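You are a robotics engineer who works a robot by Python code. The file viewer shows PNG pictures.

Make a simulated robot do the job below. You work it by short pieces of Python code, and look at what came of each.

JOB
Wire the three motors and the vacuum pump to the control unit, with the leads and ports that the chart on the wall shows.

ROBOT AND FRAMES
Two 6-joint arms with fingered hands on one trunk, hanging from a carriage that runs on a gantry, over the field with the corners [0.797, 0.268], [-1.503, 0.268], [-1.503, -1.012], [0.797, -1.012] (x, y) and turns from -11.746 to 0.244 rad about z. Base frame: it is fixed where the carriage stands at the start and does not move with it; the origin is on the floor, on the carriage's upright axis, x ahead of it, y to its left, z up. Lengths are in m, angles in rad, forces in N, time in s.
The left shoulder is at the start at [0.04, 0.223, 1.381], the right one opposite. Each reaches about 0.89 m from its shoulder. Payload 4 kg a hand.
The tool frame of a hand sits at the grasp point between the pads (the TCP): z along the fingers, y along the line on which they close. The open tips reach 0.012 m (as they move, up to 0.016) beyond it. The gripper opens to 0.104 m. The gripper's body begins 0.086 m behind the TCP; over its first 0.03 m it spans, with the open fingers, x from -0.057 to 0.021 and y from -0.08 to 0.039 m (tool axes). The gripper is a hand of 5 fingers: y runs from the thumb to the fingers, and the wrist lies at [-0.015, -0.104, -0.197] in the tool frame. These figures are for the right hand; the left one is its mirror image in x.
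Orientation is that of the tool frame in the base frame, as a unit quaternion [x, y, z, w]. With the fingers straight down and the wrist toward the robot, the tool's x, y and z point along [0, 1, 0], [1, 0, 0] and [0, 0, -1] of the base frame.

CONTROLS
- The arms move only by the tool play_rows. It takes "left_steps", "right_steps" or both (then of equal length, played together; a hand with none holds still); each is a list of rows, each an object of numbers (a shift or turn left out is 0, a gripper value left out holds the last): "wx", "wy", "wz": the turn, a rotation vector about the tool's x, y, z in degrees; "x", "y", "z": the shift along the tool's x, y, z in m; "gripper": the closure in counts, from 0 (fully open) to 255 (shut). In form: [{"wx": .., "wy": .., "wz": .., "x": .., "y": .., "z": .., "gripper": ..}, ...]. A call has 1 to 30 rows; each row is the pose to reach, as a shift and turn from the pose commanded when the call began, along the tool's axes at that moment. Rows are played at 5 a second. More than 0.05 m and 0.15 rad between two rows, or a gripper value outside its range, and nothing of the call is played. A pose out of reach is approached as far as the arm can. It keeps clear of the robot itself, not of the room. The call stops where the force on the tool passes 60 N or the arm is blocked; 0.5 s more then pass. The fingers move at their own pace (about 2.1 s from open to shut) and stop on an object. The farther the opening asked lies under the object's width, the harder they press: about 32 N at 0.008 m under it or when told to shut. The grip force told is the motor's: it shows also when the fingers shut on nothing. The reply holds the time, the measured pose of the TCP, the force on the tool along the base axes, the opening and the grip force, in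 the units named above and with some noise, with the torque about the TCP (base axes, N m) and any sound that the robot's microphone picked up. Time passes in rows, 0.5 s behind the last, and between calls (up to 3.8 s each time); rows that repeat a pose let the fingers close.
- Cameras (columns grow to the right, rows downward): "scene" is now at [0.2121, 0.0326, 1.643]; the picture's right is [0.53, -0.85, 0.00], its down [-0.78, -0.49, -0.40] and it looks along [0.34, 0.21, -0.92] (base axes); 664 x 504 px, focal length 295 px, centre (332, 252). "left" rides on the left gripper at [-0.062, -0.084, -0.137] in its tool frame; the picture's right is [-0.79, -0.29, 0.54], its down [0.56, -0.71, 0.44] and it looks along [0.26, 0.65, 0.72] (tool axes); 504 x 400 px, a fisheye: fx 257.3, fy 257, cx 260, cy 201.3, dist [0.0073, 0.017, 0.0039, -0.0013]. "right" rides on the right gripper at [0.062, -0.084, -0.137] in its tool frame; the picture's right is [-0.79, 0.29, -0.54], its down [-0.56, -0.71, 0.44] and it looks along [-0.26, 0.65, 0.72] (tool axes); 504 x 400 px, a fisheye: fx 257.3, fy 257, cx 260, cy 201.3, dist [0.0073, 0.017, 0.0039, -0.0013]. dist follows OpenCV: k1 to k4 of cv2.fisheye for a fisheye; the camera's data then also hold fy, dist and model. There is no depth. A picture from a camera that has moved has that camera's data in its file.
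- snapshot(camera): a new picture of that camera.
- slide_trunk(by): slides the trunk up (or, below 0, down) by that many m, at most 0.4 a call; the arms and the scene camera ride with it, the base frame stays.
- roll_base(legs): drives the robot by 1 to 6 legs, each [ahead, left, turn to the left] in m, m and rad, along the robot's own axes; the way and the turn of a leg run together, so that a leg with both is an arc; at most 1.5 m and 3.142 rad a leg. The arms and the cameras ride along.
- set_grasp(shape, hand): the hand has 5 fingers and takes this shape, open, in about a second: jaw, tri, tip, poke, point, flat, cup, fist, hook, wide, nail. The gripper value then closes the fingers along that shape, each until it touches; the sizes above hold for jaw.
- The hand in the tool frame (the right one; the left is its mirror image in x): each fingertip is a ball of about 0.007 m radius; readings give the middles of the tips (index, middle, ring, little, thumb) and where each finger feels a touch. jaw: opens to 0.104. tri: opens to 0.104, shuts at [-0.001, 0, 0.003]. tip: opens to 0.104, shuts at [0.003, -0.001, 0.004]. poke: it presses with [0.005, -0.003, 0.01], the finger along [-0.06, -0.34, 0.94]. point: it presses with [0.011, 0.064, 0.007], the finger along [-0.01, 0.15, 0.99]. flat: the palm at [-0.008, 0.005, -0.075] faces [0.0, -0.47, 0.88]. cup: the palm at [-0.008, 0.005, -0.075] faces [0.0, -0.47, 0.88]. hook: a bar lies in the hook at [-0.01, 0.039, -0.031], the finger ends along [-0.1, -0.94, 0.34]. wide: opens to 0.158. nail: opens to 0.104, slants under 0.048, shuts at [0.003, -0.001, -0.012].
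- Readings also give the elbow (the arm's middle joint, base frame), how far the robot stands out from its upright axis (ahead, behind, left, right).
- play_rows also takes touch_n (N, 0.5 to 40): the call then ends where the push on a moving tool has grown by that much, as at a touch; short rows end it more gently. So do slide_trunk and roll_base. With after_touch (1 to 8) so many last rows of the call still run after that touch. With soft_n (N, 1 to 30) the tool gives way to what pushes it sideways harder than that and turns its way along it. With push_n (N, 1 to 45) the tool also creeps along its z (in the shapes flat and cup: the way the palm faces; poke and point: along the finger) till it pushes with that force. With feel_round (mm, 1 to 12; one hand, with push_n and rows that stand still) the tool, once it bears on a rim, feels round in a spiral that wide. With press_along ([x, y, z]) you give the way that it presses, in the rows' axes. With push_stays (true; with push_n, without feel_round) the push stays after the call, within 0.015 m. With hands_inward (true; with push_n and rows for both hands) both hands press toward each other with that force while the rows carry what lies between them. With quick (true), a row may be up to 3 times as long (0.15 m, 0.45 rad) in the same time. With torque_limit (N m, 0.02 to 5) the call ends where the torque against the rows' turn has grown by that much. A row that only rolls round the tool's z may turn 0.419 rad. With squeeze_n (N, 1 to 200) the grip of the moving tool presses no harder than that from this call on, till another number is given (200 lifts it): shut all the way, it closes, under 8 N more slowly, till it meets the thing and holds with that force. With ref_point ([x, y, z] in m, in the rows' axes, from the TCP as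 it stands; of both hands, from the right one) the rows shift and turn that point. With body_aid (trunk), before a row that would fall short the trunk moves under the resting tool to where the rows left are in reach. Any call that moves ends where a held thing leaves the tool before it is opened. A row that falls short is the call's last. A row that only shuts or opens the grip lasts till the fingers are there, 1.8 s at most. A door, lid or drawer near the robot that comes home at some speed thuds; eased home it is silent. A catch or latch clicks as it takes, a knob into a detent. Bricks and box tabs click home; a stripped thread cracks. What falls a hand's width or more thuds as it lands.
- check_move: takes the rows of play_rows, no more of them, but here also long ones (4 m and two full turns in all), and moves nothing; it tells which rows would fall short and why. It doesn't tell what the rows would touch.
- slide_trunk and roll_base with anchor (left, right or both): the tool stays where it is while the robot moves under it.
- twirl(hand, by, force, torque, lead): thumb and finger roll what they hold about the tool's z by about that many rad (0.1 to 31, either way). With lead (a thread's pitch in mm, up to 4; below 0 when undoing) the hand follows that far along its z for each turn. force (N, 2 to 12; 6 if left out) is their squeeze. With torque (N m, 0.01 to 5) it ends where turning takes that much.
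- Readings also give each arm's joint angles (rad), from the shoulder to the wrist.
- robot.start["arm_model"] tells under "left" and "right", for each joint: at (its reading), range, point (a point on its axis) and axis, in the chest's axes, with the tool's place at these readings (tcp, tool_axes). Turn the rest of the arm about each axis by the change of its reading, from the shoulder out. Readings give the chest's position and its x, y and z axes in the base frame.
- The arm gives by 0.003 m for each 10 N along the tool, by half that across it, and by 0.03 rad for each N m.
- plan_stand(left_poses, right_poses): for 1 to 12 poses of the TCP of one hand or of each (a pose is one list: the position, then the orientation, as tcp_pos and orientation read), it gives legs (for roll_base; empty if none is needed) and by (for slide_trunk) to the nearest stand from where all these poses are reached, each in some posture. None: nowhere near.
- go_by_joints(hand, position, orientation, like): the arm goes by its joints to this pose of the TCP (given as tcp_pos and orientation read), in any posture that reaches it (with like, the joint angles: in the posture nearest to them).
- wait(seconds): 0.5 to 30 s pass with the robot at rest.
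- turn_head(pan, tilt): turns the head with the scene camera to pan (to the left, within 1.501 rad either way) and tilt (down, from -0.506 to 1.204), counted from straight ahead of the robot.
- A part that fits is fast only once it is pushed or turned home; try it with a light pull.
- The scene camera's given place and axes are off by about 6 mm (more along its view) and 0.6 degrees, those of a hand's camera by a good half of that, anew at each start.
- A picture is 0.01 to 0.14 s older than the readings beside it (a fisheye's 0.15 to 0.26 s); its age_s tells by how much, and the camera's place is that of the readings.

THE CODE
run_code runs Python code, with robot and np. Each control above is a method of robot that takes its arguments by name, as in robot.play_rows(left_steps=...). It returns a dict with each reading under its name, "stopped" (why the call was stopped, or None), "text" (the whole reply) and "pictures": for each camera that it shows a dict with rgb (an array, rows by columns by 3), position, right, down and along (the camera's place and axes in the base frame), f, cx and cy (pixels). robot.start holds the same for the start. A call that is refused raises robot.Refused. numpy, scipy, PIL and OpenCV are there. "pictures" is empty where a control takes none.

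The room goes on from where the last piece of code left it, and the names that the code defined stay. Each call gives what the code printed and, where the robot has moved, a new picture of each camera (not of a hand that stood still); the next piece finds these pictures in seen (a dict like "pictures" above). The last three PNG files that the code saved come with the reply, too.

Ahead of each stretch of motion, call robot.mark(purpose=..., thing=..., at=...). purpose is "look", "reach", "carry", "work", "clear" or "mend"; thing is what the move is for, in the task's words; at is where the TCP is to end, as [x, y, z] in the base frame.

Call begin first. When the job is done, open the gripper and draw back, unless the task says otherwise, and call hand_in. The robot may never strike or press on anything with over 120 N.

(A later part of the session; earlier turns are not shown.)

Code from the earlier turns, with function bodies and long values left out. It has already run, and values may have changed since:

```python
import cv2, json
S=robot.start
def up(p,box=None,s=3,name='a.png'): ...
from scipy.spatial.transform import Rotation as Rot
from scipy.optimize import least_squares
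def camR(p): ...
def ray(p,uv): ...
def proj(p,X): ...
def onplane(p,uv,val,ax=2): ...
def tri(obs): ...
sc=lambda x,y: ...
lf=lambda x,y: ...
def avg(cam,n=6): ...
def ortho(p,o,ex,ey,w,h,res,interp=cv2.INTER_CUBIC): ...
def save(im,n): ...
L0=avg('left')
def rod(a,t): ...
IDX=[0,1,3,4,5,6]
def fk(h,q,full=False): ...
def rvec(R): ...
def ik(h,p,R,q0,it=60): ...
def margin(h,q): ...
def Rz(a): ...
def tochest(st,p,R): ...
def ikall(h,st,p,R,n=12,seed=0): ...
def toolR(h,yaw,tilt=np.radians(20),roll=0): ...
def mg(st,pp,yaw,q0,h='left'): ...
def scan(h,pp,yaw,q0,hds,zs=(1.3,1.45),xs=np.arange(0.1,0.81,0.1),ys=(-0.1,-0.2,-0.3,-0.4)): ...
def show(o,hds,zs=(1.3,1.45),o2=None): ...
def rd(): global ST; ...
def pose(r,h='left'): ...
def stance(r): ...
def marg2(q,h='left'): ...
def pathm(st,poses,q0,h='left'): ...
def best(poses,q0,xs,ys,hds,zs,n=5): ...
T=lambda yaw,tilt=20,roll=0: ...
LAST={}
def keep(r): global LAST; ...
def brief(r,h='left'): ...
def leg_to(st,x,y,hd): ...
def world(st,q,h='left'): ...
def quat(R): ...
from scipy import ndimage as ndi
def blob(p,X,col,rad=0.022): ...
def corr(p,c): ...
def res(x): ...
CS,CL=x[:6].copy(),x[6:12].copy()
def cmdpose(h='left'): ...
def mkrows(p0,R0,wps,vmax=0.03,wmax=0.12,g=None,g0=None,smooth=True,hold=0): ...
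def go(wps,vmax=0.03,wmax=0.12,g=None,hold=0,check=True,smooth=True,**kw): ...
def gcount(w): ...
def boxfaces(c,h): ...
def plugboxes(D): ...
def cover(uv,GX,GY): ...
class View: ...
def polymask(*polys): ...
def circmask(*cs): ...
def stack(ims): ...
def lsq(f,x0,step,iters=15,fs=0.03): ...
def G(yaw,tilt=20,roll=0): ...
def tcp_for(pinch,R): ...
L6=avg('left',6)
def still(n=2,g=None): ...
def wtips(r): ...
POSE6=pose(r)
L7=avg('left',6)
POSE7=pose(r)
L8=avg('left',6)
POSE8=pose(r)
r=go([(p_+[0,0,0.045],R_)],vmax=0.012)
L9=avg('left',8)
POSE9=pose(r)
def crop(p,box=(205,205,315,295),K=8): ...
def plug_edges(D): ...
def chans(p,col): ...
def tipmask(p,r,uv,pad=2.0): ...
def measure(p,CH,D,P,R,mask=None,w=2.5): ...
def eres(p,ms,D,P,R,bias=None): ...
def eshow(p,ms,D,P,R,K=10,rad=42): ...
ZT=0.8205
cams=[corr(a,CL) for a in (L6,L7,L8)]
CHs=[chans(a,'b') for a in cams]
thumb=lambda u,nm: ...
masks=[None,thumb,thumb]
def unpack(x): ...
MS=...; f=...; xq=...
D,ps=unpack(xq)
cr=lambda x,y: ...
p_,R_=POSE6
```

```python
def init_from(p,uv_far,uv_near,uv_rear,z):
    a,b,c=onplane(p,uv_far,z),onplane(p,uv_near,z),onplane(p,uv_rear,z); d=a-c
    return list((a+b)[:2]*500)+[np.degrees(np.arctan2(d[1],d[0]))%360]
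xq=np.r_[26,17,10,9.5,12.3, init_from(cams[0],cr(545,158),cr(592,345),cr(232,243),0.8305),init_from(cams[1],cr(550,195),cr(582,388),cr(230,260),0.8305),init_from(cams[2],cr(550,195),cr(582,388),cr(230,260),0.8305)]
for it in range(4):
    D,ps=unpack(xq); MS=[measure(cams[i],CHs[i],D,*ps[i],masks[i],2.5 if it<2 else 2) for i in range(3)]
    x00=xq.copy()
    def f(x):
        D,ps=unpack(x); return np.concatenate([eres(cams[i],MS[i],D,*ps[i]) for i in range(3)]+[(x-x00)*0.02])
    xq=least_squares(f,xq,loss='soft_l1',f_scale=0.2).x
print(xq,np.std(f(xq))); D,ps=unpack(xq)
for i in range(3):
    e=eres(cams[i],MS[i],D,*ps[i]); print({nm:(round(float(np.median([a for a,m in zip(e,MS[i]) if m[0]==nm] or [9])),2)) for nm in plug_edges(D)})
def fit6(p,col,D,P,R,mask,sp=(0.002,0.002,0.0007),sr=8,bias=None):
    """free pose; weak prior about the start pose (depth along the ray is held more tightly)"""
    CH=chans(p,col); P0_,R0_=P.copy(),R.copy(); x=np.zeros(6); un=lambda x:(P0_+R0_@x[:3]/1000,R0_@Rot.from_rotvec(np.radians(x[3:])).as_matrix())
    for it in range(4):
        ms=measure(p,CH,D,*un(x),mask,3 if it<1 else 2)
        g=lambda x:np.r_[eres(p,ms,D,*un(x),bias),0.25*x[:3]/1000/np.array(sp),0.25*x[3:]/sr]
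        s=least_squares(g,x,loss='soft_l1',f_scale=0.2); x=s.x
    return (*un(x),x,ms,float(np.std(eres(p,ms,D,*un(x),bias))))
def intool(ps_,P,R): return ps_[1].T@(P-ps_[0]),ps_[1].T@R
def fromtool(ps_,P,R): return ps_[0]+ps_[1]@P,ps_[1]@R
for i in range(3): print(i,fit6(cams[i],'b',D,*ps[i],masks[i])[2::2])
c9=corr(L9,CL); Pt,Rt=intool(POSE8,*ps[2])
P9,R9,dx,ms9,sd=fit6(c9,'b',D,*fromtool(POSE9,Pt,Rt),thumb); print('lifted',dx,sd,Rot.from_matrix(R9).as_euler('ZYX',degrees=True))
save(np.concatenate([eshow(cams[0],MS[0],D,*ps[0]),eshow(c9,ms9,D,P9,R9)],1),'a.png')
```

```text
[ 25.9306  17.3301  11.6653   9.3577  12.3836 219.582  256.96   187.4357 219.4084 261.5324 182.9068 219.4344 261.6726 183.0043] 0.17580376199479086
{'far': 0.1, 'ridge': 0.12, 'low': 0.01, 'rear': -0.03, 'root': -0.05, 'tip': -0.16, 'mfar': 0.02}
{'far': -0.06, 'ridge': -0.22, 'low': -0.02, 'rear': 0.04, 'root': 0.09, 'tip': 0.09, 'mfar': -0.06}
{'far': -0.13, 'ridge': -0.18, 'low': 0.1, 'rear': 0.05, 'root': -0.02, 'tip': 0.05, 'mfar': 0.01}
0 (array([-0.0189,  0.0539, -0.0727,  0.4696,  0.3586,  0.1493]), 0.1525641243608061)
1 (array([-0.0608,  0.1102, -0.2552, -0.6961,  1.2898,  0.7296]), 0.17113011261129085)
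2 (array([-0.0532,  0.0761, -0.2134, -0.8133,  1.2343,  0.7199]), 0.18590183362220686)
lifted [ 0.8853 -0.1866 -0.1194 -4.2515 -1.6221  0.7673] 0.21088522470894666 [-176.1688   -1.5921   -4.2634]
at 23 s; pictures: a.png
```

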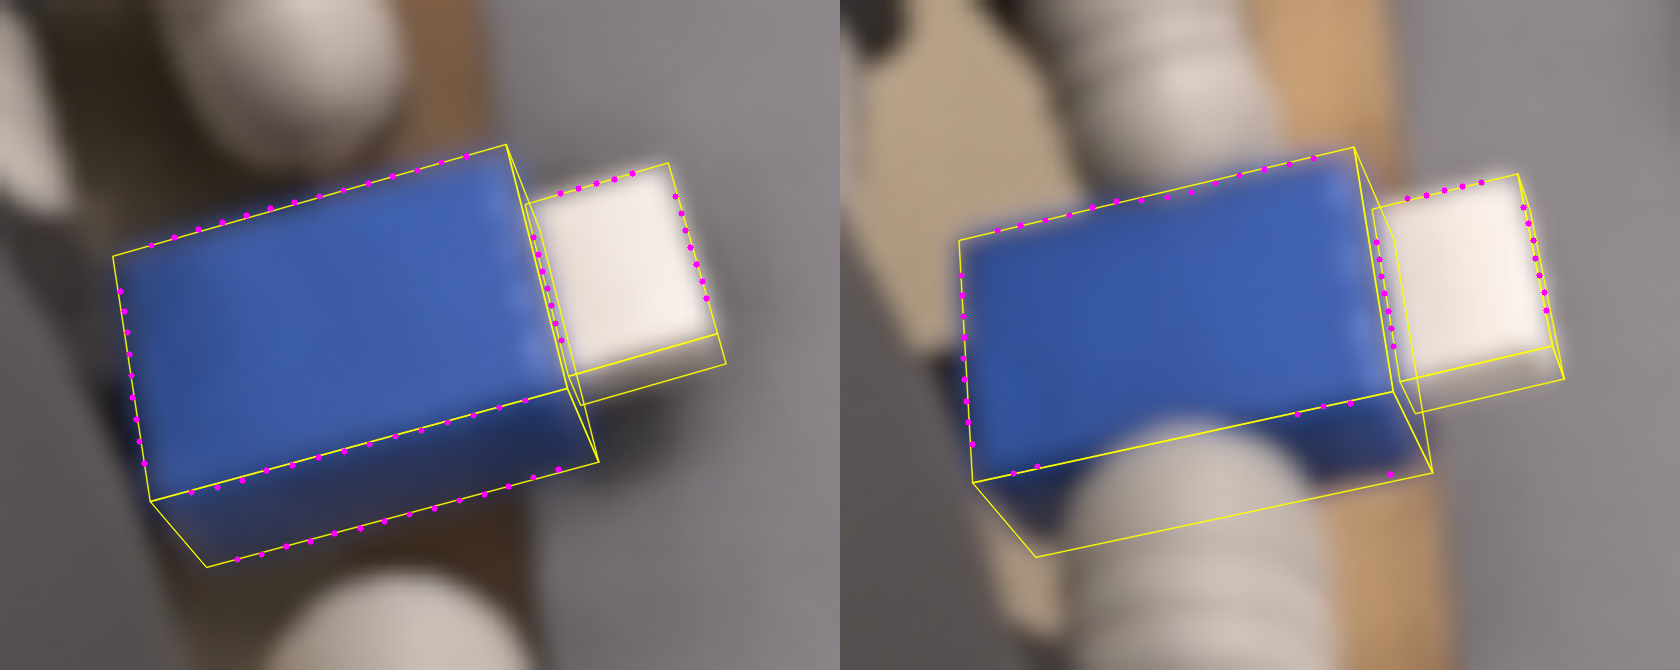

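```python
DIM=D.copy()
PT,RT=intool(POSE9,P9,R9); print(PT,RT)
def tool_for(Pp,Rp):
    R=Rp@RT.T; return np.asarray(Pp)-R@PT,R
wps=[tool_for((0.255,0.265,0.91),Rz(np.radians(150))),tool_for((0.32,0.258,0.905),Rz(np.radians(90)))]
p0,R0_=cmdpose(); rows,poses=mkrows(p0,R0_,wps); m,qs=pathm(stance(LAST),poses,np.array(LAST['left_joint angles'])); print(m,[q[IDX].round(2).tolist() for q in qs[::3]+qs[-1:]])
print(robot.check_move(left_steps=rows)['text'])
```

```text
[-0.0141 -0.0037 -0.0075] [[-0.9288 -0.1778 -0.3252]
 [-0.1968  0.9801  0.0262]
 [ 0.314   0.0883 -0.9453]]
0.17692541108250337 [[-0.68, 0.78, 1.0, -1.21, 1.13, 1.09], [-0.61, 0.83, 1.03, -1.35, 1.27, 1.02], [-0.52, 0.86, 1.08, -1.55, 1.43, 0.93], [-0.39, 0.81, 1.11, -1.86, 1.6, 0.8], [-0.3, 0.76, 1.17, -2.13, 1.73, 0.64], [-0.26, 0.72, 1.24, -2.34, 1.81, 0.49], [-0.25, 0.71, 1.27, -2.4, 1.83, 0.44]]
every row is in reach
left fingertips at the last pose, as now bent (base frame): [[0.308, 0.247, 0.906], [0.327, 0.218, 0.946], [0.333, 0.201, 0.947], [0.339, 0.185, 0.946], [0.336, 0.245, 0.905]]
at 23 s; pictures: scene
```

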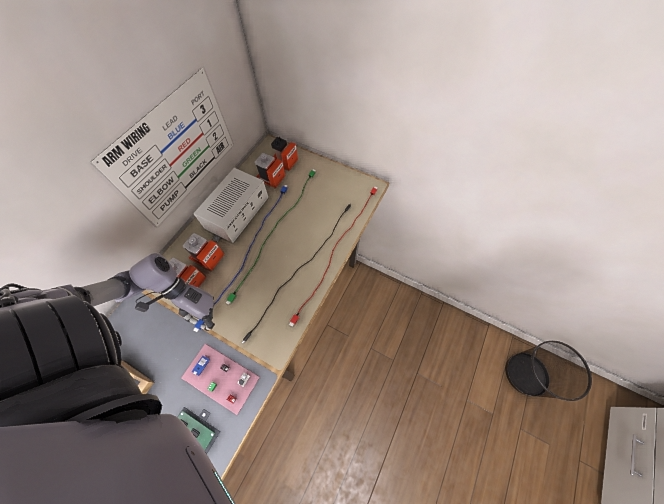

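```python
r=go(wps); wtips(r)
L10=avg('left',8); POSE10=pose(r); R10=r
up(L10,None,3,'a.png')
```

```text
t 26.8 stop None tcp [0.3184, 0.2451, 0.8937] F [-0.9, 0.8, 0.2] M [0.02, 0.02, 0.02] w 0.0105 ff 9.5 q [-0.244, 0.702, 0.0, 1.258, -2.412, 1.841, 0.44] st [ 0.029 -0.152 -0.35   1.497]
idx [-0.0076, 0.01, -0.0113] thumb [-0.0001, -0.017, -0.0133] world [0.3084 0.2466 0.9072] [0.3363 0.2443 0.9057] touch [[-0.0055, 0.0066, -0.0106], None, None, None, [-0.0008, -0.0114, -0.0109]]
at 27 s; pictures: scene, left, a.png
```

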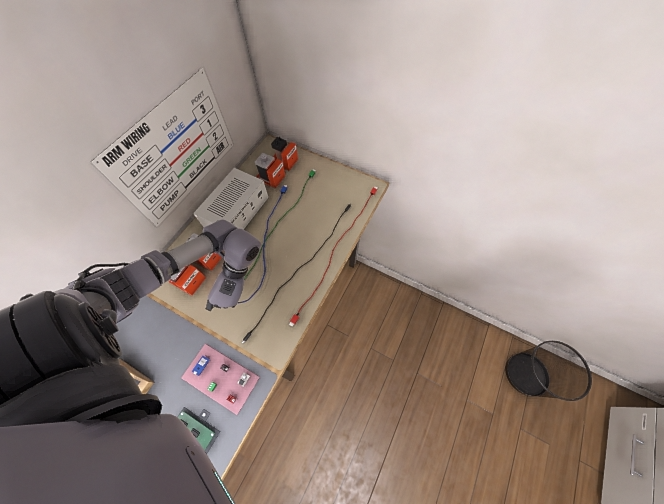

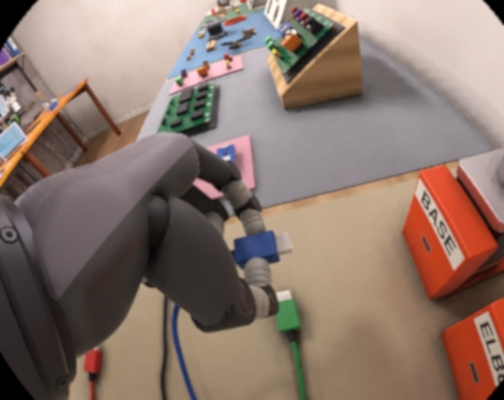

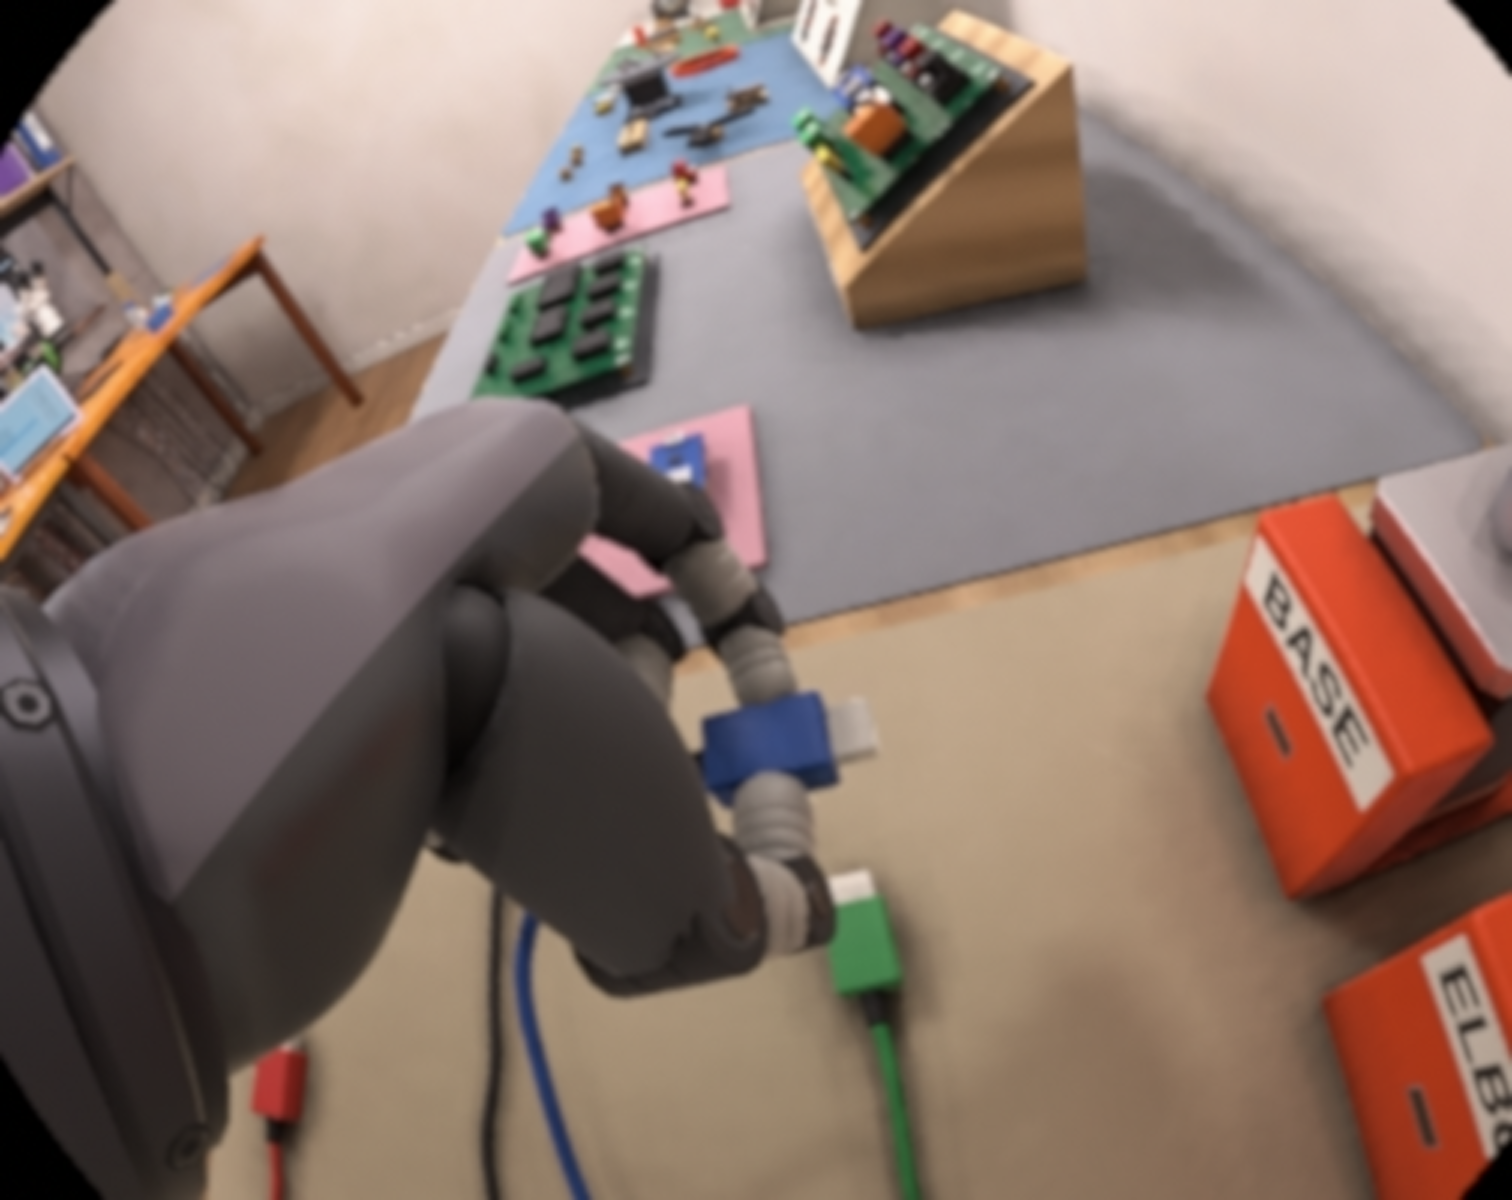

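```python
c10=corr(L10,CL)
up(L10,(390,150,504,400),7,'a.png')
a=onplane(c10,(1208/3,695/3),ZT); b=onplane(c10,(1293/3,898/3),ZT); c=onplane(c10,(1325/3,998/3),ZT); print(a,b,c)
yf=(a[1]+b[1])/2
save(ortho(c10,(0.27,yf,0.94),(1,0,0),(0,0,-1),0.2,0.13,0.00015),'b.png')
print(onplane(c10,(1278/3,731/3),yf,1),onplane(c10,(1422/3,1118/3),yf,1))
```

```text
[0.2935 0.3713 0.8205] [0.3648 0.3711 0.8205] [0.3952 0.3701 0.8205]
[0.327  0.3712 0.8546] [0.4322 0.3712 0.8514]
at 27 s; pictures: a.png, b.png
```

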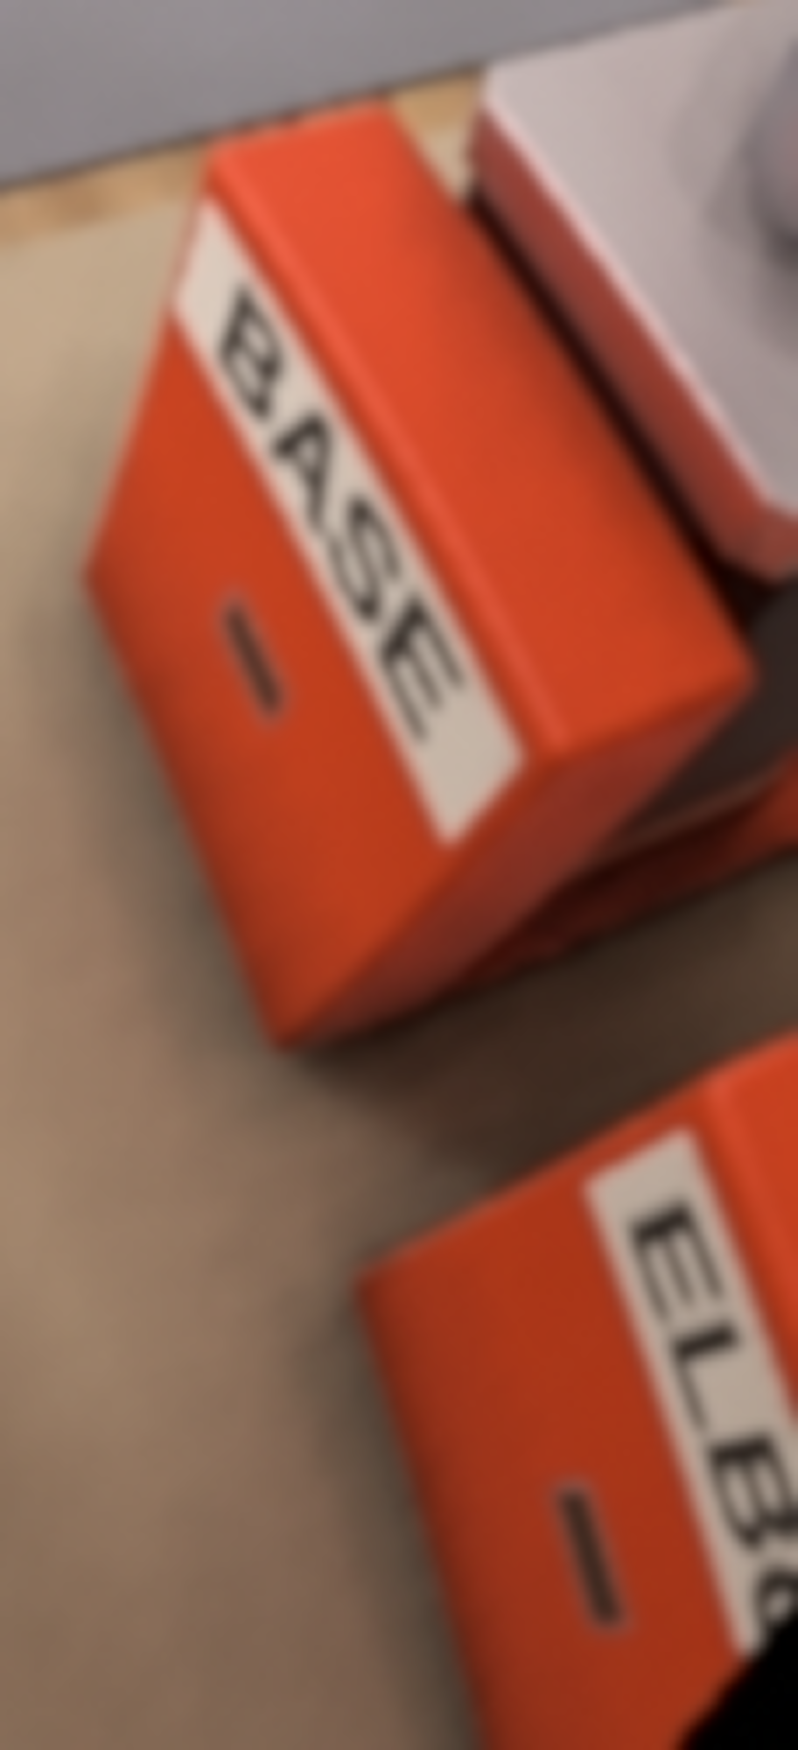

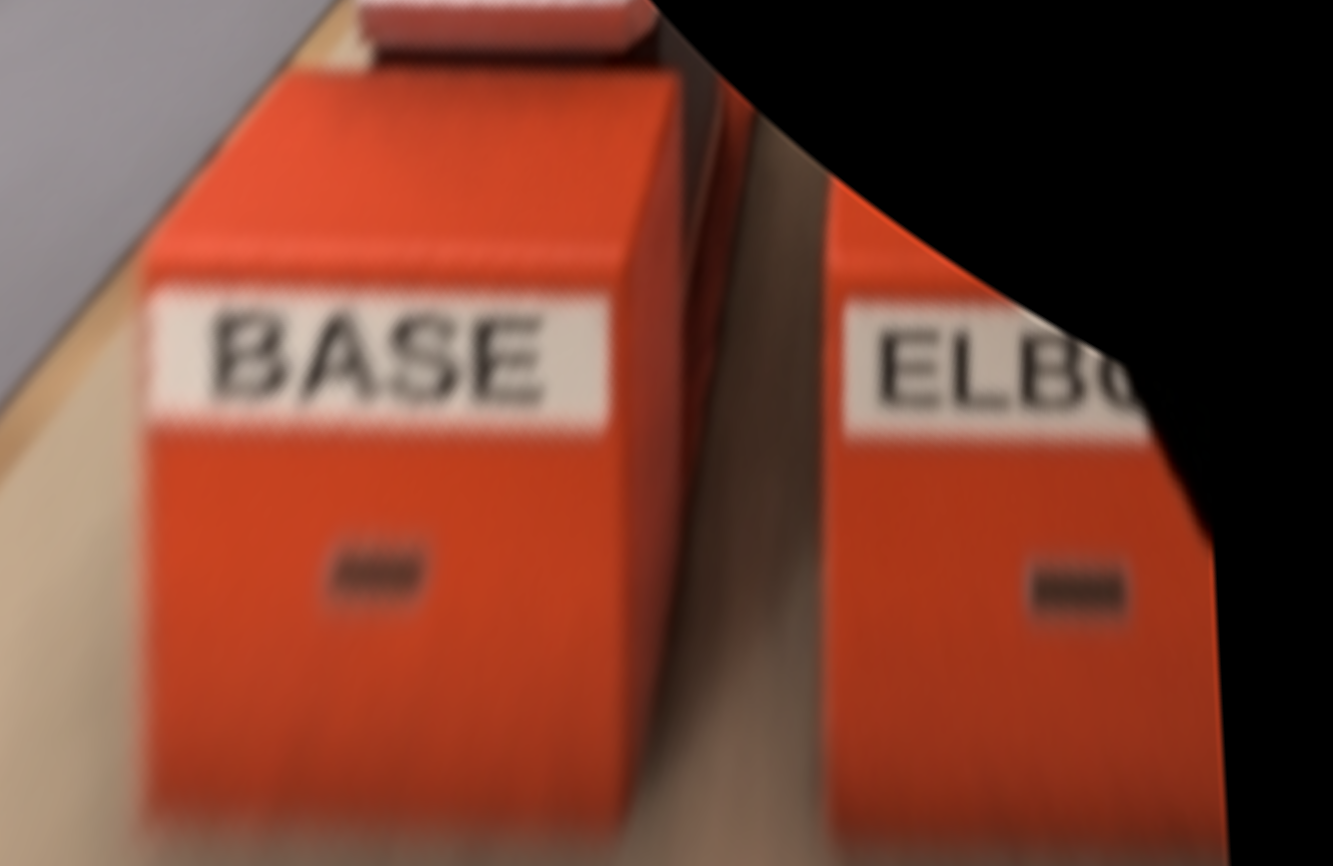

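```python
def chans(p,col=None):
    im=(p['rgb'].astype(np.float32)/255)**2.2
    return [ndi.spline_filter(im[...,k],3) for k in range(3)]
def plug_edges(D):
    Lb,Wb,Hb,Lm,Wm,Hm=D; w,h,m,k=Wb/2,Hb/2,Wm/2,Hm/2
    return {'far':((-Lb,w,h),(0,w,h),'c',(0.1,0.9),14),
            'ridge':((-Lb,-w,h),(0,-w,h),'v',(0.08,0.9),18),
            'low':((-Lb,-w,-h),(0,-w,-h),'c',(0.06,0.92),18),
            'rear':((-Lb,-w,h),(-Lb,w,h),'c',(0.3,0.88),9),
            'root':((0,-m,k),(0,m,k),'l',(0.2,0.8),7),
            'tip':((Lm,-m,k),(Lm,m,k),'l',(0.2,0.8),7),
            'mfar':((0,m,k),(Lm,m,k),'l',(0.25,0.75),5)}
def edge_at(CH,u,nn,w=2.0,half=2.6,thr=0.012):
    t=np.array([nn[1],-nn[0]]); o=np.arange(-w-3,w+3.01,0.1); pr=np.zeros((len(o),3))
    for dt in (-0.7,0,0.7):
        q=u+o[:,None]*nn+dt*t
        for k in range(3): pr[:,k]+=ndi.map_coordinates(CH[k],[q[:,1],q[:,0]],order=3,prefilter=False)/3
    d=pr[12:]-pr[:-12]; oo=o[6:-6]; sc_=np.sqrt(pr.mean(0))+0.05; g=np.linalg.norm(d/sc_,axis=1); g2=np.where(np.abs(oo)<=w,g,0); i=np.argmax(g2)
    if abs(oo[i])>w-0.05 or g[i]<thr: return None
    dirn=d[i]/sc_**2; g=d@dirn; lo=g[i]*0.7; j0=j1=i
    while j0>0 and g[j0-1]>lo: j0-=1
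    while j1<len(g)-1 and g[j1+1]>lo: j1+=1
    ww=g[j0:j1+1]-lo; return (oo[j0:j1+1]*ww).sum()/ww.sum(),float(g2[i])
def measure(p,CH,D,P,R,mask=None,w=2.5):
    out=[]; ctr=proj(p,P+R@np.array([-D[0]/2,0,D[2]/2])); cm=proj(p,P+R@np.array([D[3]/2,0,D[5]/2]))
    for nm,(a,b,ch,(s0,s1),n) in plug_edges(D).items():
        a,b=np.array(a),np.array(b); ua,ub=proj(p,P+R@a),proj(p,P+R@b); t=(ub-ua)/np.linalg.norm(ub-ua); nn=np.array([-t[1],t[0]])
        if nn@((ua+ub)/2-(cm if ch=='l' else ctr))<0: nn=-nn
        for s_ in np.linspace(s0,s1,n):
            u=proj(p,P+R@(a+(b-a)*s_))
            if mask is not None and mask(u,nm): continue
            e=edge_at(CH,u,nn,w)
            if e: out.append((nm,s_,u+e[0]*nn,nn,e[1]))
    return out
thumb=lambda u,nm: nm in('ridge','low') and np.linalg.norm(u-[257.5,272])<16.5
masks=[None,thumb,thumb]; CHs=[chans(a) for a in cams]
for it in range(3):
    D,ps=unpack(xq); MS=[measure(cams[i],CHs[i],D,*ps[i],masks[i],2) for i in range(3)]
    x00=xq.copy()
    def f(x):
        D,ps=unpack(x); return np.concatenate([eres(cams[i],MS[i],D,*ps[i]) for i in range(3)]+[(x-x00)*0.02])
    xq=least_squares(f,xq,loss='soft_l1',f_scale=0.2).x
print(xq,np.std(f(xq))); D,ps=unpack(xq); DIM=D.copy()
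for i in range(3): print(i,fit6(cams[i],'b',D,*ps[i],masks[i])[2::2])
Pt,Rt=intool(POSE8,*ps[2]); ims=[]
for c_,po in ((c9,POSE9),(c10,POSE10)):
    P_,R_,dx,ms,sd=fit6(c_,'b',D,*fromtool(po,Pt,Rt),thumb); print(dx,sd,P_,Rot.from_matrix(R_).as_euler('ZYX',degrees=True)); ims.append(eshow(c_,ms,D,P_,R_))
save(np.concatenate(ims,1),'a.png')
```

```text
[ 25.6896  16.6986  12.1266   8.762   11.7751 219.1362 257.092  187.6335 219.008  261.5375 183.174  219.0389 261.7107 183.2843] 0.4376769365929481
0 (array([ 0.0318,  0.0229,  0.0136,  0.412 , -1.5126, -0.7158]), 0.21181909341684738)
1 (array([ 0.0358, -0.1914,  0.2952, -0.7885,  0.2668,  0.259 ]), 0.5824257899378908)
2 (array([ 0.0791, -0.3042,  0.507 , -1.2307, -0.6487, -0.0403]), 0.5318359286599215)
[ 0.8515 -0.8122  1.3451 -3.0521  2.8994  2.3208] 0.3135956326419401 [0.2181 0.2614 0.8721] [-174.4712    2.9591   -2.9952]
[ 2.4239 -2.0325 -0.3514 -4.9607  1.89    2.771 ] 0.5972104798889776 [0.3222 0.2584 0.9051] [92.431   3.2316 -0.1025]
at 27 s; pictures: a.png
```

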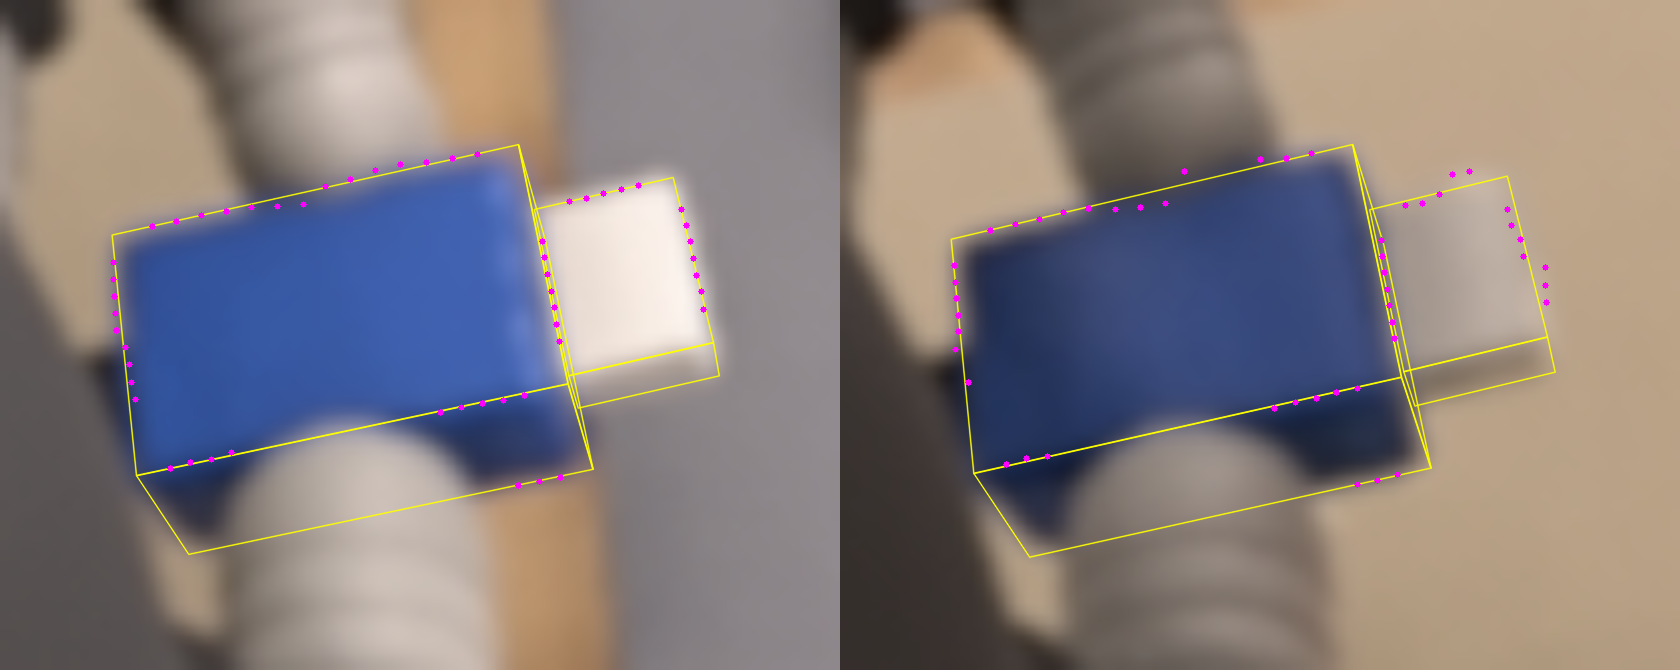

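```python
for L_,po in ((L6,POSE6),(L7,POSE7),(L8,POSE8),(L9,POSE9),(L10,POSE10),(L0,pose(S))):
    print(po[1].T@(L_['position']-po[0]),np.degrees(Rot.from_matrix(po[1].T@camR(L_)).as_rotvec()))
a=[robot.snapshot(camera='left')['pictures']['left'] for _ in range(4)]
print([x['position'] for x in a],[x['along'] for x in a], R10['pictures']['left']['position'])
GE=1.0
def chans(p,col=None):
    im=(p['rgb'].astype(np.float32)/255)**GE
    return [ndi.spline_filter(im[...,k],3) for k in range(3)]
def edge_at(CH,u,nn,w=2.0,thr=0.012):
    t=np.array([nn[1],-nn[0]]); o=np.arange(-w-3,w+3.01,0.1); pr=np.zeros((len(o),3))
    for dt in (-0.7,0,0.7):
        q=u+o[:,None]*nn+dt*t
        for k in range(3): pr[:,k]+=ndi.map_coordinates(CH[k],[q[:,1],q[:,0]],order=3,prefilter=False)/3
    d=pr[12:]-pr[:-12]; oo=o[6:-6]; dirn=pr[np.abs(o-2.5)<0.5].mean(0)-pr[np.abs(o+2.5)<0.5].mean(0)
    ch=dirn-dirn.mean(); dirn=ch*3+dirn.mean(); dirn/=np.linalg.norm(dirn)+1e-9
    g=d@dirn; g2=np.where(np.abs(oo)<=w,g,0); i=np.argmax(g2)
    if abs(oo[i])>w-0.05 or g[i]<thr: return None
    lo=g[i]*0.65; j0=j1=i
    while j0>0 and g[j0-1]>lo: j0-=1
    while j1<len(g)-1 and g[j1+1]>lo: j1+=1
    ww=g[j0:j1+1]-lo; return (oo[j0:j1+1]*ww).sum()/ww.sum(),float(g2[i])
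thumb=lambda u,nm: (nm in('ridge','low') and np.linalg.norm(u-[257.5,272])<16.5) or (nm=='far' and np.linalg.norm(u-[254,232])<7)
masks=[None,thumb,thumb]
for GE in (0.8,1.3,1.0):
  CHs=[chans(a) for a in cams]
  for it in range(3):
    D,ps=unpack(xq); MS=[measure(cams[i],CHs[i],D,*ps[i],masks[i],2) for i in range(3)]
    x00=xq.copy()
    def f(x):
        D,ps=unpack(x); return np.concatenate([eres(cams[i],MS[i],D,*ps[i]) for i in range(3)]+[(x-x00)*0.02])
    xq=least_squares(f,xq,loss='soft_l1',f_scale=0.2).x
  print(GE,xq,np.std(f(xq))); D,ps=unpack(xq); DIM=D.copy()
  for i in range(3): print(i,fit6(cams[i],'b',D,*ps[i],masks[i])[2::2])
  cp=lambda c:(c['position'],camR(c))
  Pc,Rc=intool(cp(cams[2]),*ps[2]); ims=[]
  for c_ in (c9,c10):
    P_,R_,dx,ms,sd=fit6(c_,'b',D,*fromtool(cp(c_),Pc,Rc),thumb); print(dx,sd,P_,Rot.from_matrix(R_).as_euler('ZYX',degrees=True)); ims.append(eshow(c_,ms,D,P_,R_))
save(np.concatenate(ims,1),'a.png')
```

```text
[-0.0611 -0.0848 -0.1386] [ -34.9456  -47.4843 -140.863 ]
[-0.0616 -0.0833 -0.1387] [ -35.0067  -47.4942 -140.9314]
[-0.0616 -0.0832 -0.1387] [ -34.998   -47.4975 -140.9352]
[-0.0627 -0.0831 -0.1391] [ -34.929   -47.3769 -140.9584]
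[-0.0637 -0.0851 -0.1374] [ -34.9274  -47.477  -141.0412]
[-0.0617 -0.0853 -0.1376] [ -35.0747  -47.44   -140.8628]
Traceback (most recent call last):
  File "code30", line 5, in <module>
    print([x['position'] for x in a],[x['along'] for x in a], R10['pictures']['left']['position'])
                                                              ~~~~~~~~~~~~~~~^^^^^^^^
KeyError: 'left'
at 27 s; pictures: none, as the robot has not moved
```

```python
print([x['position'] for x in a],[x['along'] for x in a])
GE=1.0
def chans(p,col=None):
    im=(p['rgb'].astype(np.float32)/255)**GE
    return [ndi.spline_filter(im[...,k],3) for k in range(3)]
def edge_at(CH,u,nn,w=2.0,thr=0.012):
    t=np.array([nn[1],-nn[0]]); o=np.arange(-w-3,w+3.01,0.1); pr=np.zeros((len(o),3))
    for dt in (-0.7,0,0.7):
        q=u+o[:,None]*nn+dt*t
        for k in range(3): pr[:,k]+=ndi.map_coordinates(CH[k],[q[:,1],q[:,0]],order=3,prefilter=False)/3
    d=pr[12:]-pr[:-12]; oo=o[6:-6]; dirn=pr[np.abs(o-2.5)<0.5].mean(0)-pr[np.abs(o+2.5)<0.5].mean(0)
    ch=dirn-dirn.mean(); dirn=ch*3+dirn.mean(); dirn/=np.linalg.norm(dirn)+1e-9
    g=d@dirn; g2=np.where(np.abs(oo)<=w,g,0); i=np.argmax(g2)
    if abs(oo[i])>w-0.05 or g[i]<thr: return None
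    lo=g[i]*0.65; j0=j1=i
    while j0>0 and g[j0-1]>lo: j0-=1
    while j1<len(g)-1 and g[j1+1]>lo: j1+=1
    ww=g[j0:j1+1]-lo; return (oo[j0:j1+1]*ww).sum()/ww.sum(),float(g2[i])
thumb=lambda u,nm: (nm in('ridge','low') and np.linalg.norm(u-[257.5,272])<16.5) or (nm=='far' and np.linalg.norm(u-[254,232])<7)
masks=[None,thumb,thumb]
cp=lambda c:(c['position'],camR(c))
for GE in (0.7,1.3,1.0):
  CHs=[chans(a) for a in cams]
  for it in range(3):
    D,ps=unpack(xq); MS=[measure(cams[i],CHs[i],D,*ps[i],masks[i],2) for i in range(3)]
    x00=xq.copy()
    def f(x):
        D,ps=unpack(x); return np.concatenate([eres(cams[i],MS[i],D,*ps[i]) for i in range(3)]+[(x-x00)*0.02])
    xq=least_squares(f,xq,loss='soft_l1',f_scale=0.2).x
  print(GE,xq,np.std(f(xq))); D,ps=unpack(xq); DIM=D.copy()
  for i in range(3): print(i,fit6(cams[i],'b',D,*ps[i],masks[i])[2::2])
  Pc,Rc=intool(cp(cams[2]),*ps[2]); ims=[]
  for c_ in (c9,c10):
    P_,R_,dx,ms,sd=fit6(c_,'b',D,*fromtool(cp(c_),Pc,Rc),thumb); print(dx,sd,P_,Rot.from_matrix(R_).as_euler('ZYX',degrees=True)); ims.append(eshow(c_,ms,D,P_,R_))
save(np.concatenate(ims,1),'a.png')
```

```text
[array([0.4039, 0.2774, 1.0414]), array([0.4039, 0.2774, 1.0414]), array([0.4039, 0.2774, 1.0414]), array([0.4039, 0.2774, 1.0414])] [array([-0.6572, -0.1375, -0.7411]), array([-0.6572, -0.1375, -0.7411]), array([-0.6572, -0.1375, -0.7411]), array([-0.6572, -0.1375, -0.7411])]
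0.7 [ 25.9962  17.6862  11.6039   9.3957  12.3084 219.5692 256.8642 187.6061 219.4074 261.4266 183.1418 219.438  261.5619 183.257 ] 0.2334762428545855
0 (array([ 0.0048,  0.0668, -0.1088,  0.1525, -0.5199, -0.2255]), 0.1716929152707751)
1 (array([-0.0335,  0.0641, -0.1465, -0.4979,  0.9146,  0.5562]), 0.30601207627172616)
2 (array([-0.0423,  0.0848, -0.1902, -0.4835,  1.067 ,  0.6021]), 0.2695487650830013)
[-0.1425 -0.4646 -0.477  -4.4607 -2.2498  0.9714] 0.38539555338452197 [0.2185 0.2607 0.8706] [-175.7295   -2.2487   -4.5665]
[-0.5733  0.9404 -2.2121 -2.1584 -3.6011  2.2312] 0.647144734415538 [0.3204 0.2579 0.9026] [91.6011 -2.3671  2.5297]
1.3 [ 25.8913  17.2494  11.8037   9.1332  12.2205 219.3719 257.0049 187.4965 219.2424 261.5289 183.0991 219.2771 261.6893 183.2269] 0.21029272884157676
0 (array([ 0.021 ,  0.0343, -0.0287,  0.3887, -1.1478, -0.5394]), 0.11866119725898033)
1 (array([-0.0321,  0.0263, -0.0988, -0.5075,  1.139 ,  0.6393]), 0.24433683821313465)
2 (array([-0.0147, -0.0236, -0.0081, -0.7153,  0.9269,  0.557 ]), 0.2658513465374717)
[-0.262  -0.2481 -0.6661 -3.4285  0.7801  1.7103] 0.14959081198020746 [0.2185 0.2606 0.8705] [-175.1366    0.7924   -3.5016]
[-0.5008  0.2107 -1.0562 -4.7618 -1.3303  1.813 ] 0.4255580963718935 [0.3213 0.2582 0.9038] [91.3288 -0.0325 -0.0361]
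1.0 [ 25.9482  17.4537  11.7045   9.2627  12.287  219.4679 256.94   187.5509 219.3233 261.4917 183.0862 219.3561 261.6361 183.1909] 0.21994824268291913
0 (array([ 0.0132,  0.0505, -0.0692,  0.3122, -0.8161, -0.383 ]), 0.135868171088832)
1 (array([-0.042 ,  0.0729, -0.1745, -0.6308,  1.1788,  0.7077]), 0.26176314410035056)
2 (array([-0.0398,  0.0631, -0.1634, -0.6467,  1.174 ,  0.6911]), 0.2584343704183825)
[-0.2176 -0.2876 -0.7014 -3.7652 -0.6457  1.3599] 0.2509613102697443 [0.2185 0.2606 0.8704] [-175.4763   -0.6392   -3.8574]
[-0.5284  0.5119 -1.5158 -4.4874 -2.6695  1.7785] 0.6128730484004479 [0.3209 0.2581 0.9033] [91.1978 -1.3697  0.2164]
at 27 s; pictures: a.png
```

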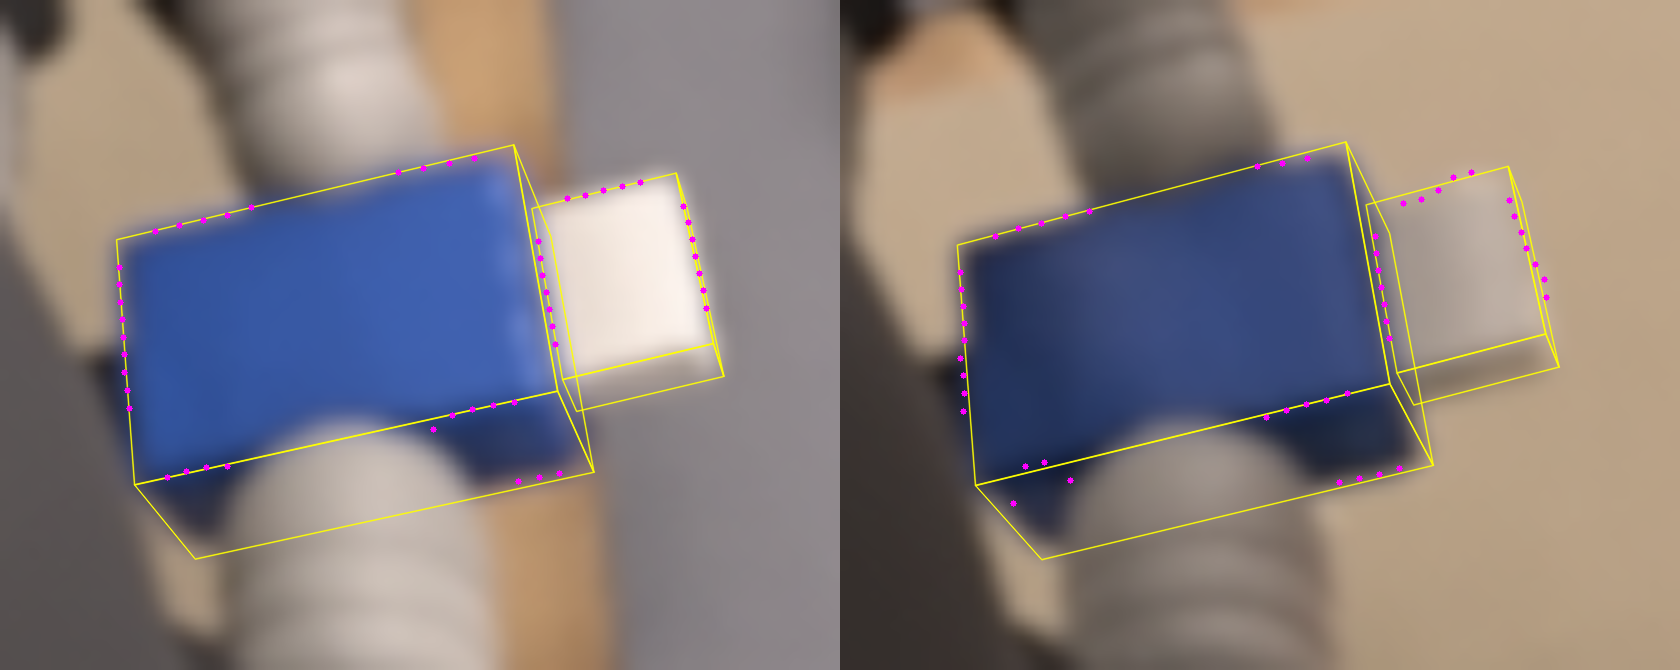

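```python
GE=1.3; DIM=np.array([25.9,17.25,11.8,9.15,12.2,4.5])/1000
CHs=[chans(a) for a in cams]
P_,R_,dx,ms,sd=fit6(c9,'b',DIM,*fromtool(cp(c9),Pc,Rc),thumb)
PC,RC=intool(cp(c9),P_,R_)     # plug in the (corrected) camera frame
# nominal camera in the tool frame
CT_p=np.array([-0.0620,-0.0843,-0.1383]); CT_R=Rot.from_rotvec(np.radians([-34.98,-47.46,-140.93])).as_matrix()
def camtool(): return CT_p+CT_R@CL[:3],CT_R@Rot.from_rotvec(CL[3:]).as_matrix()
def set_plug_in_tool():
    global PT,RT
    PT,RT=fromtool(camtool(),PC,RC)
set_plug_in_tool(); print(PT,RT)
PORT={'BASE':np.array([0.3265,0.371,0.854])}
robot.mark(purpose="carry",thing="blue lead to the BASE motor",at=tool_for(PORT['BASE'],Rz(np.pi/2))[0].tolist())
r=go([tool_for(PORT['BASE']+[0,-0.040,0],Rz(np.pi/2))],vmax=0.02); wtips(r)
L11=avg('left',8); POSE11=pose(r); c11=corr(L11,CL)
up(L11,(200,130,460,360),6,'a.png')
print(proj(c11,PORT['BASE']))
```

```text
[-0.0134 -0.0047 -0.0069] [[-0.9186 -0.1635 -0.3602]
 [-0.1766  0.9842  0.0033]
 [ 0.3539  0.0665 -0.9328]]
t 28.5 stop None tcp [0.3237, 0.3199, 0.8423] F [-1.4, -0.4, 0.4] M [-0.02, 0.01, -0.02] w 0.0106 ff 9.0 q [-0.15, 0.696, 0.0, 0.902, -2.522, 1.621, 0.227] st [ 0.029 -0.152 -0.35   1.497]
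idx [-0.0076, 0.01, -0.0113] thumb [-0.0001, -0.017, -0.0133] world [0.3133 0.3211 0.8556] [0.3413 0.3184 0.8548] touch [[-0.0047, 0.0058, -0.0093], None, None, None, [-0.0017, -0.0122, -0.012]]
[338.5926 231.1191]
at 28 s; pictures: scene, left, a.png
```

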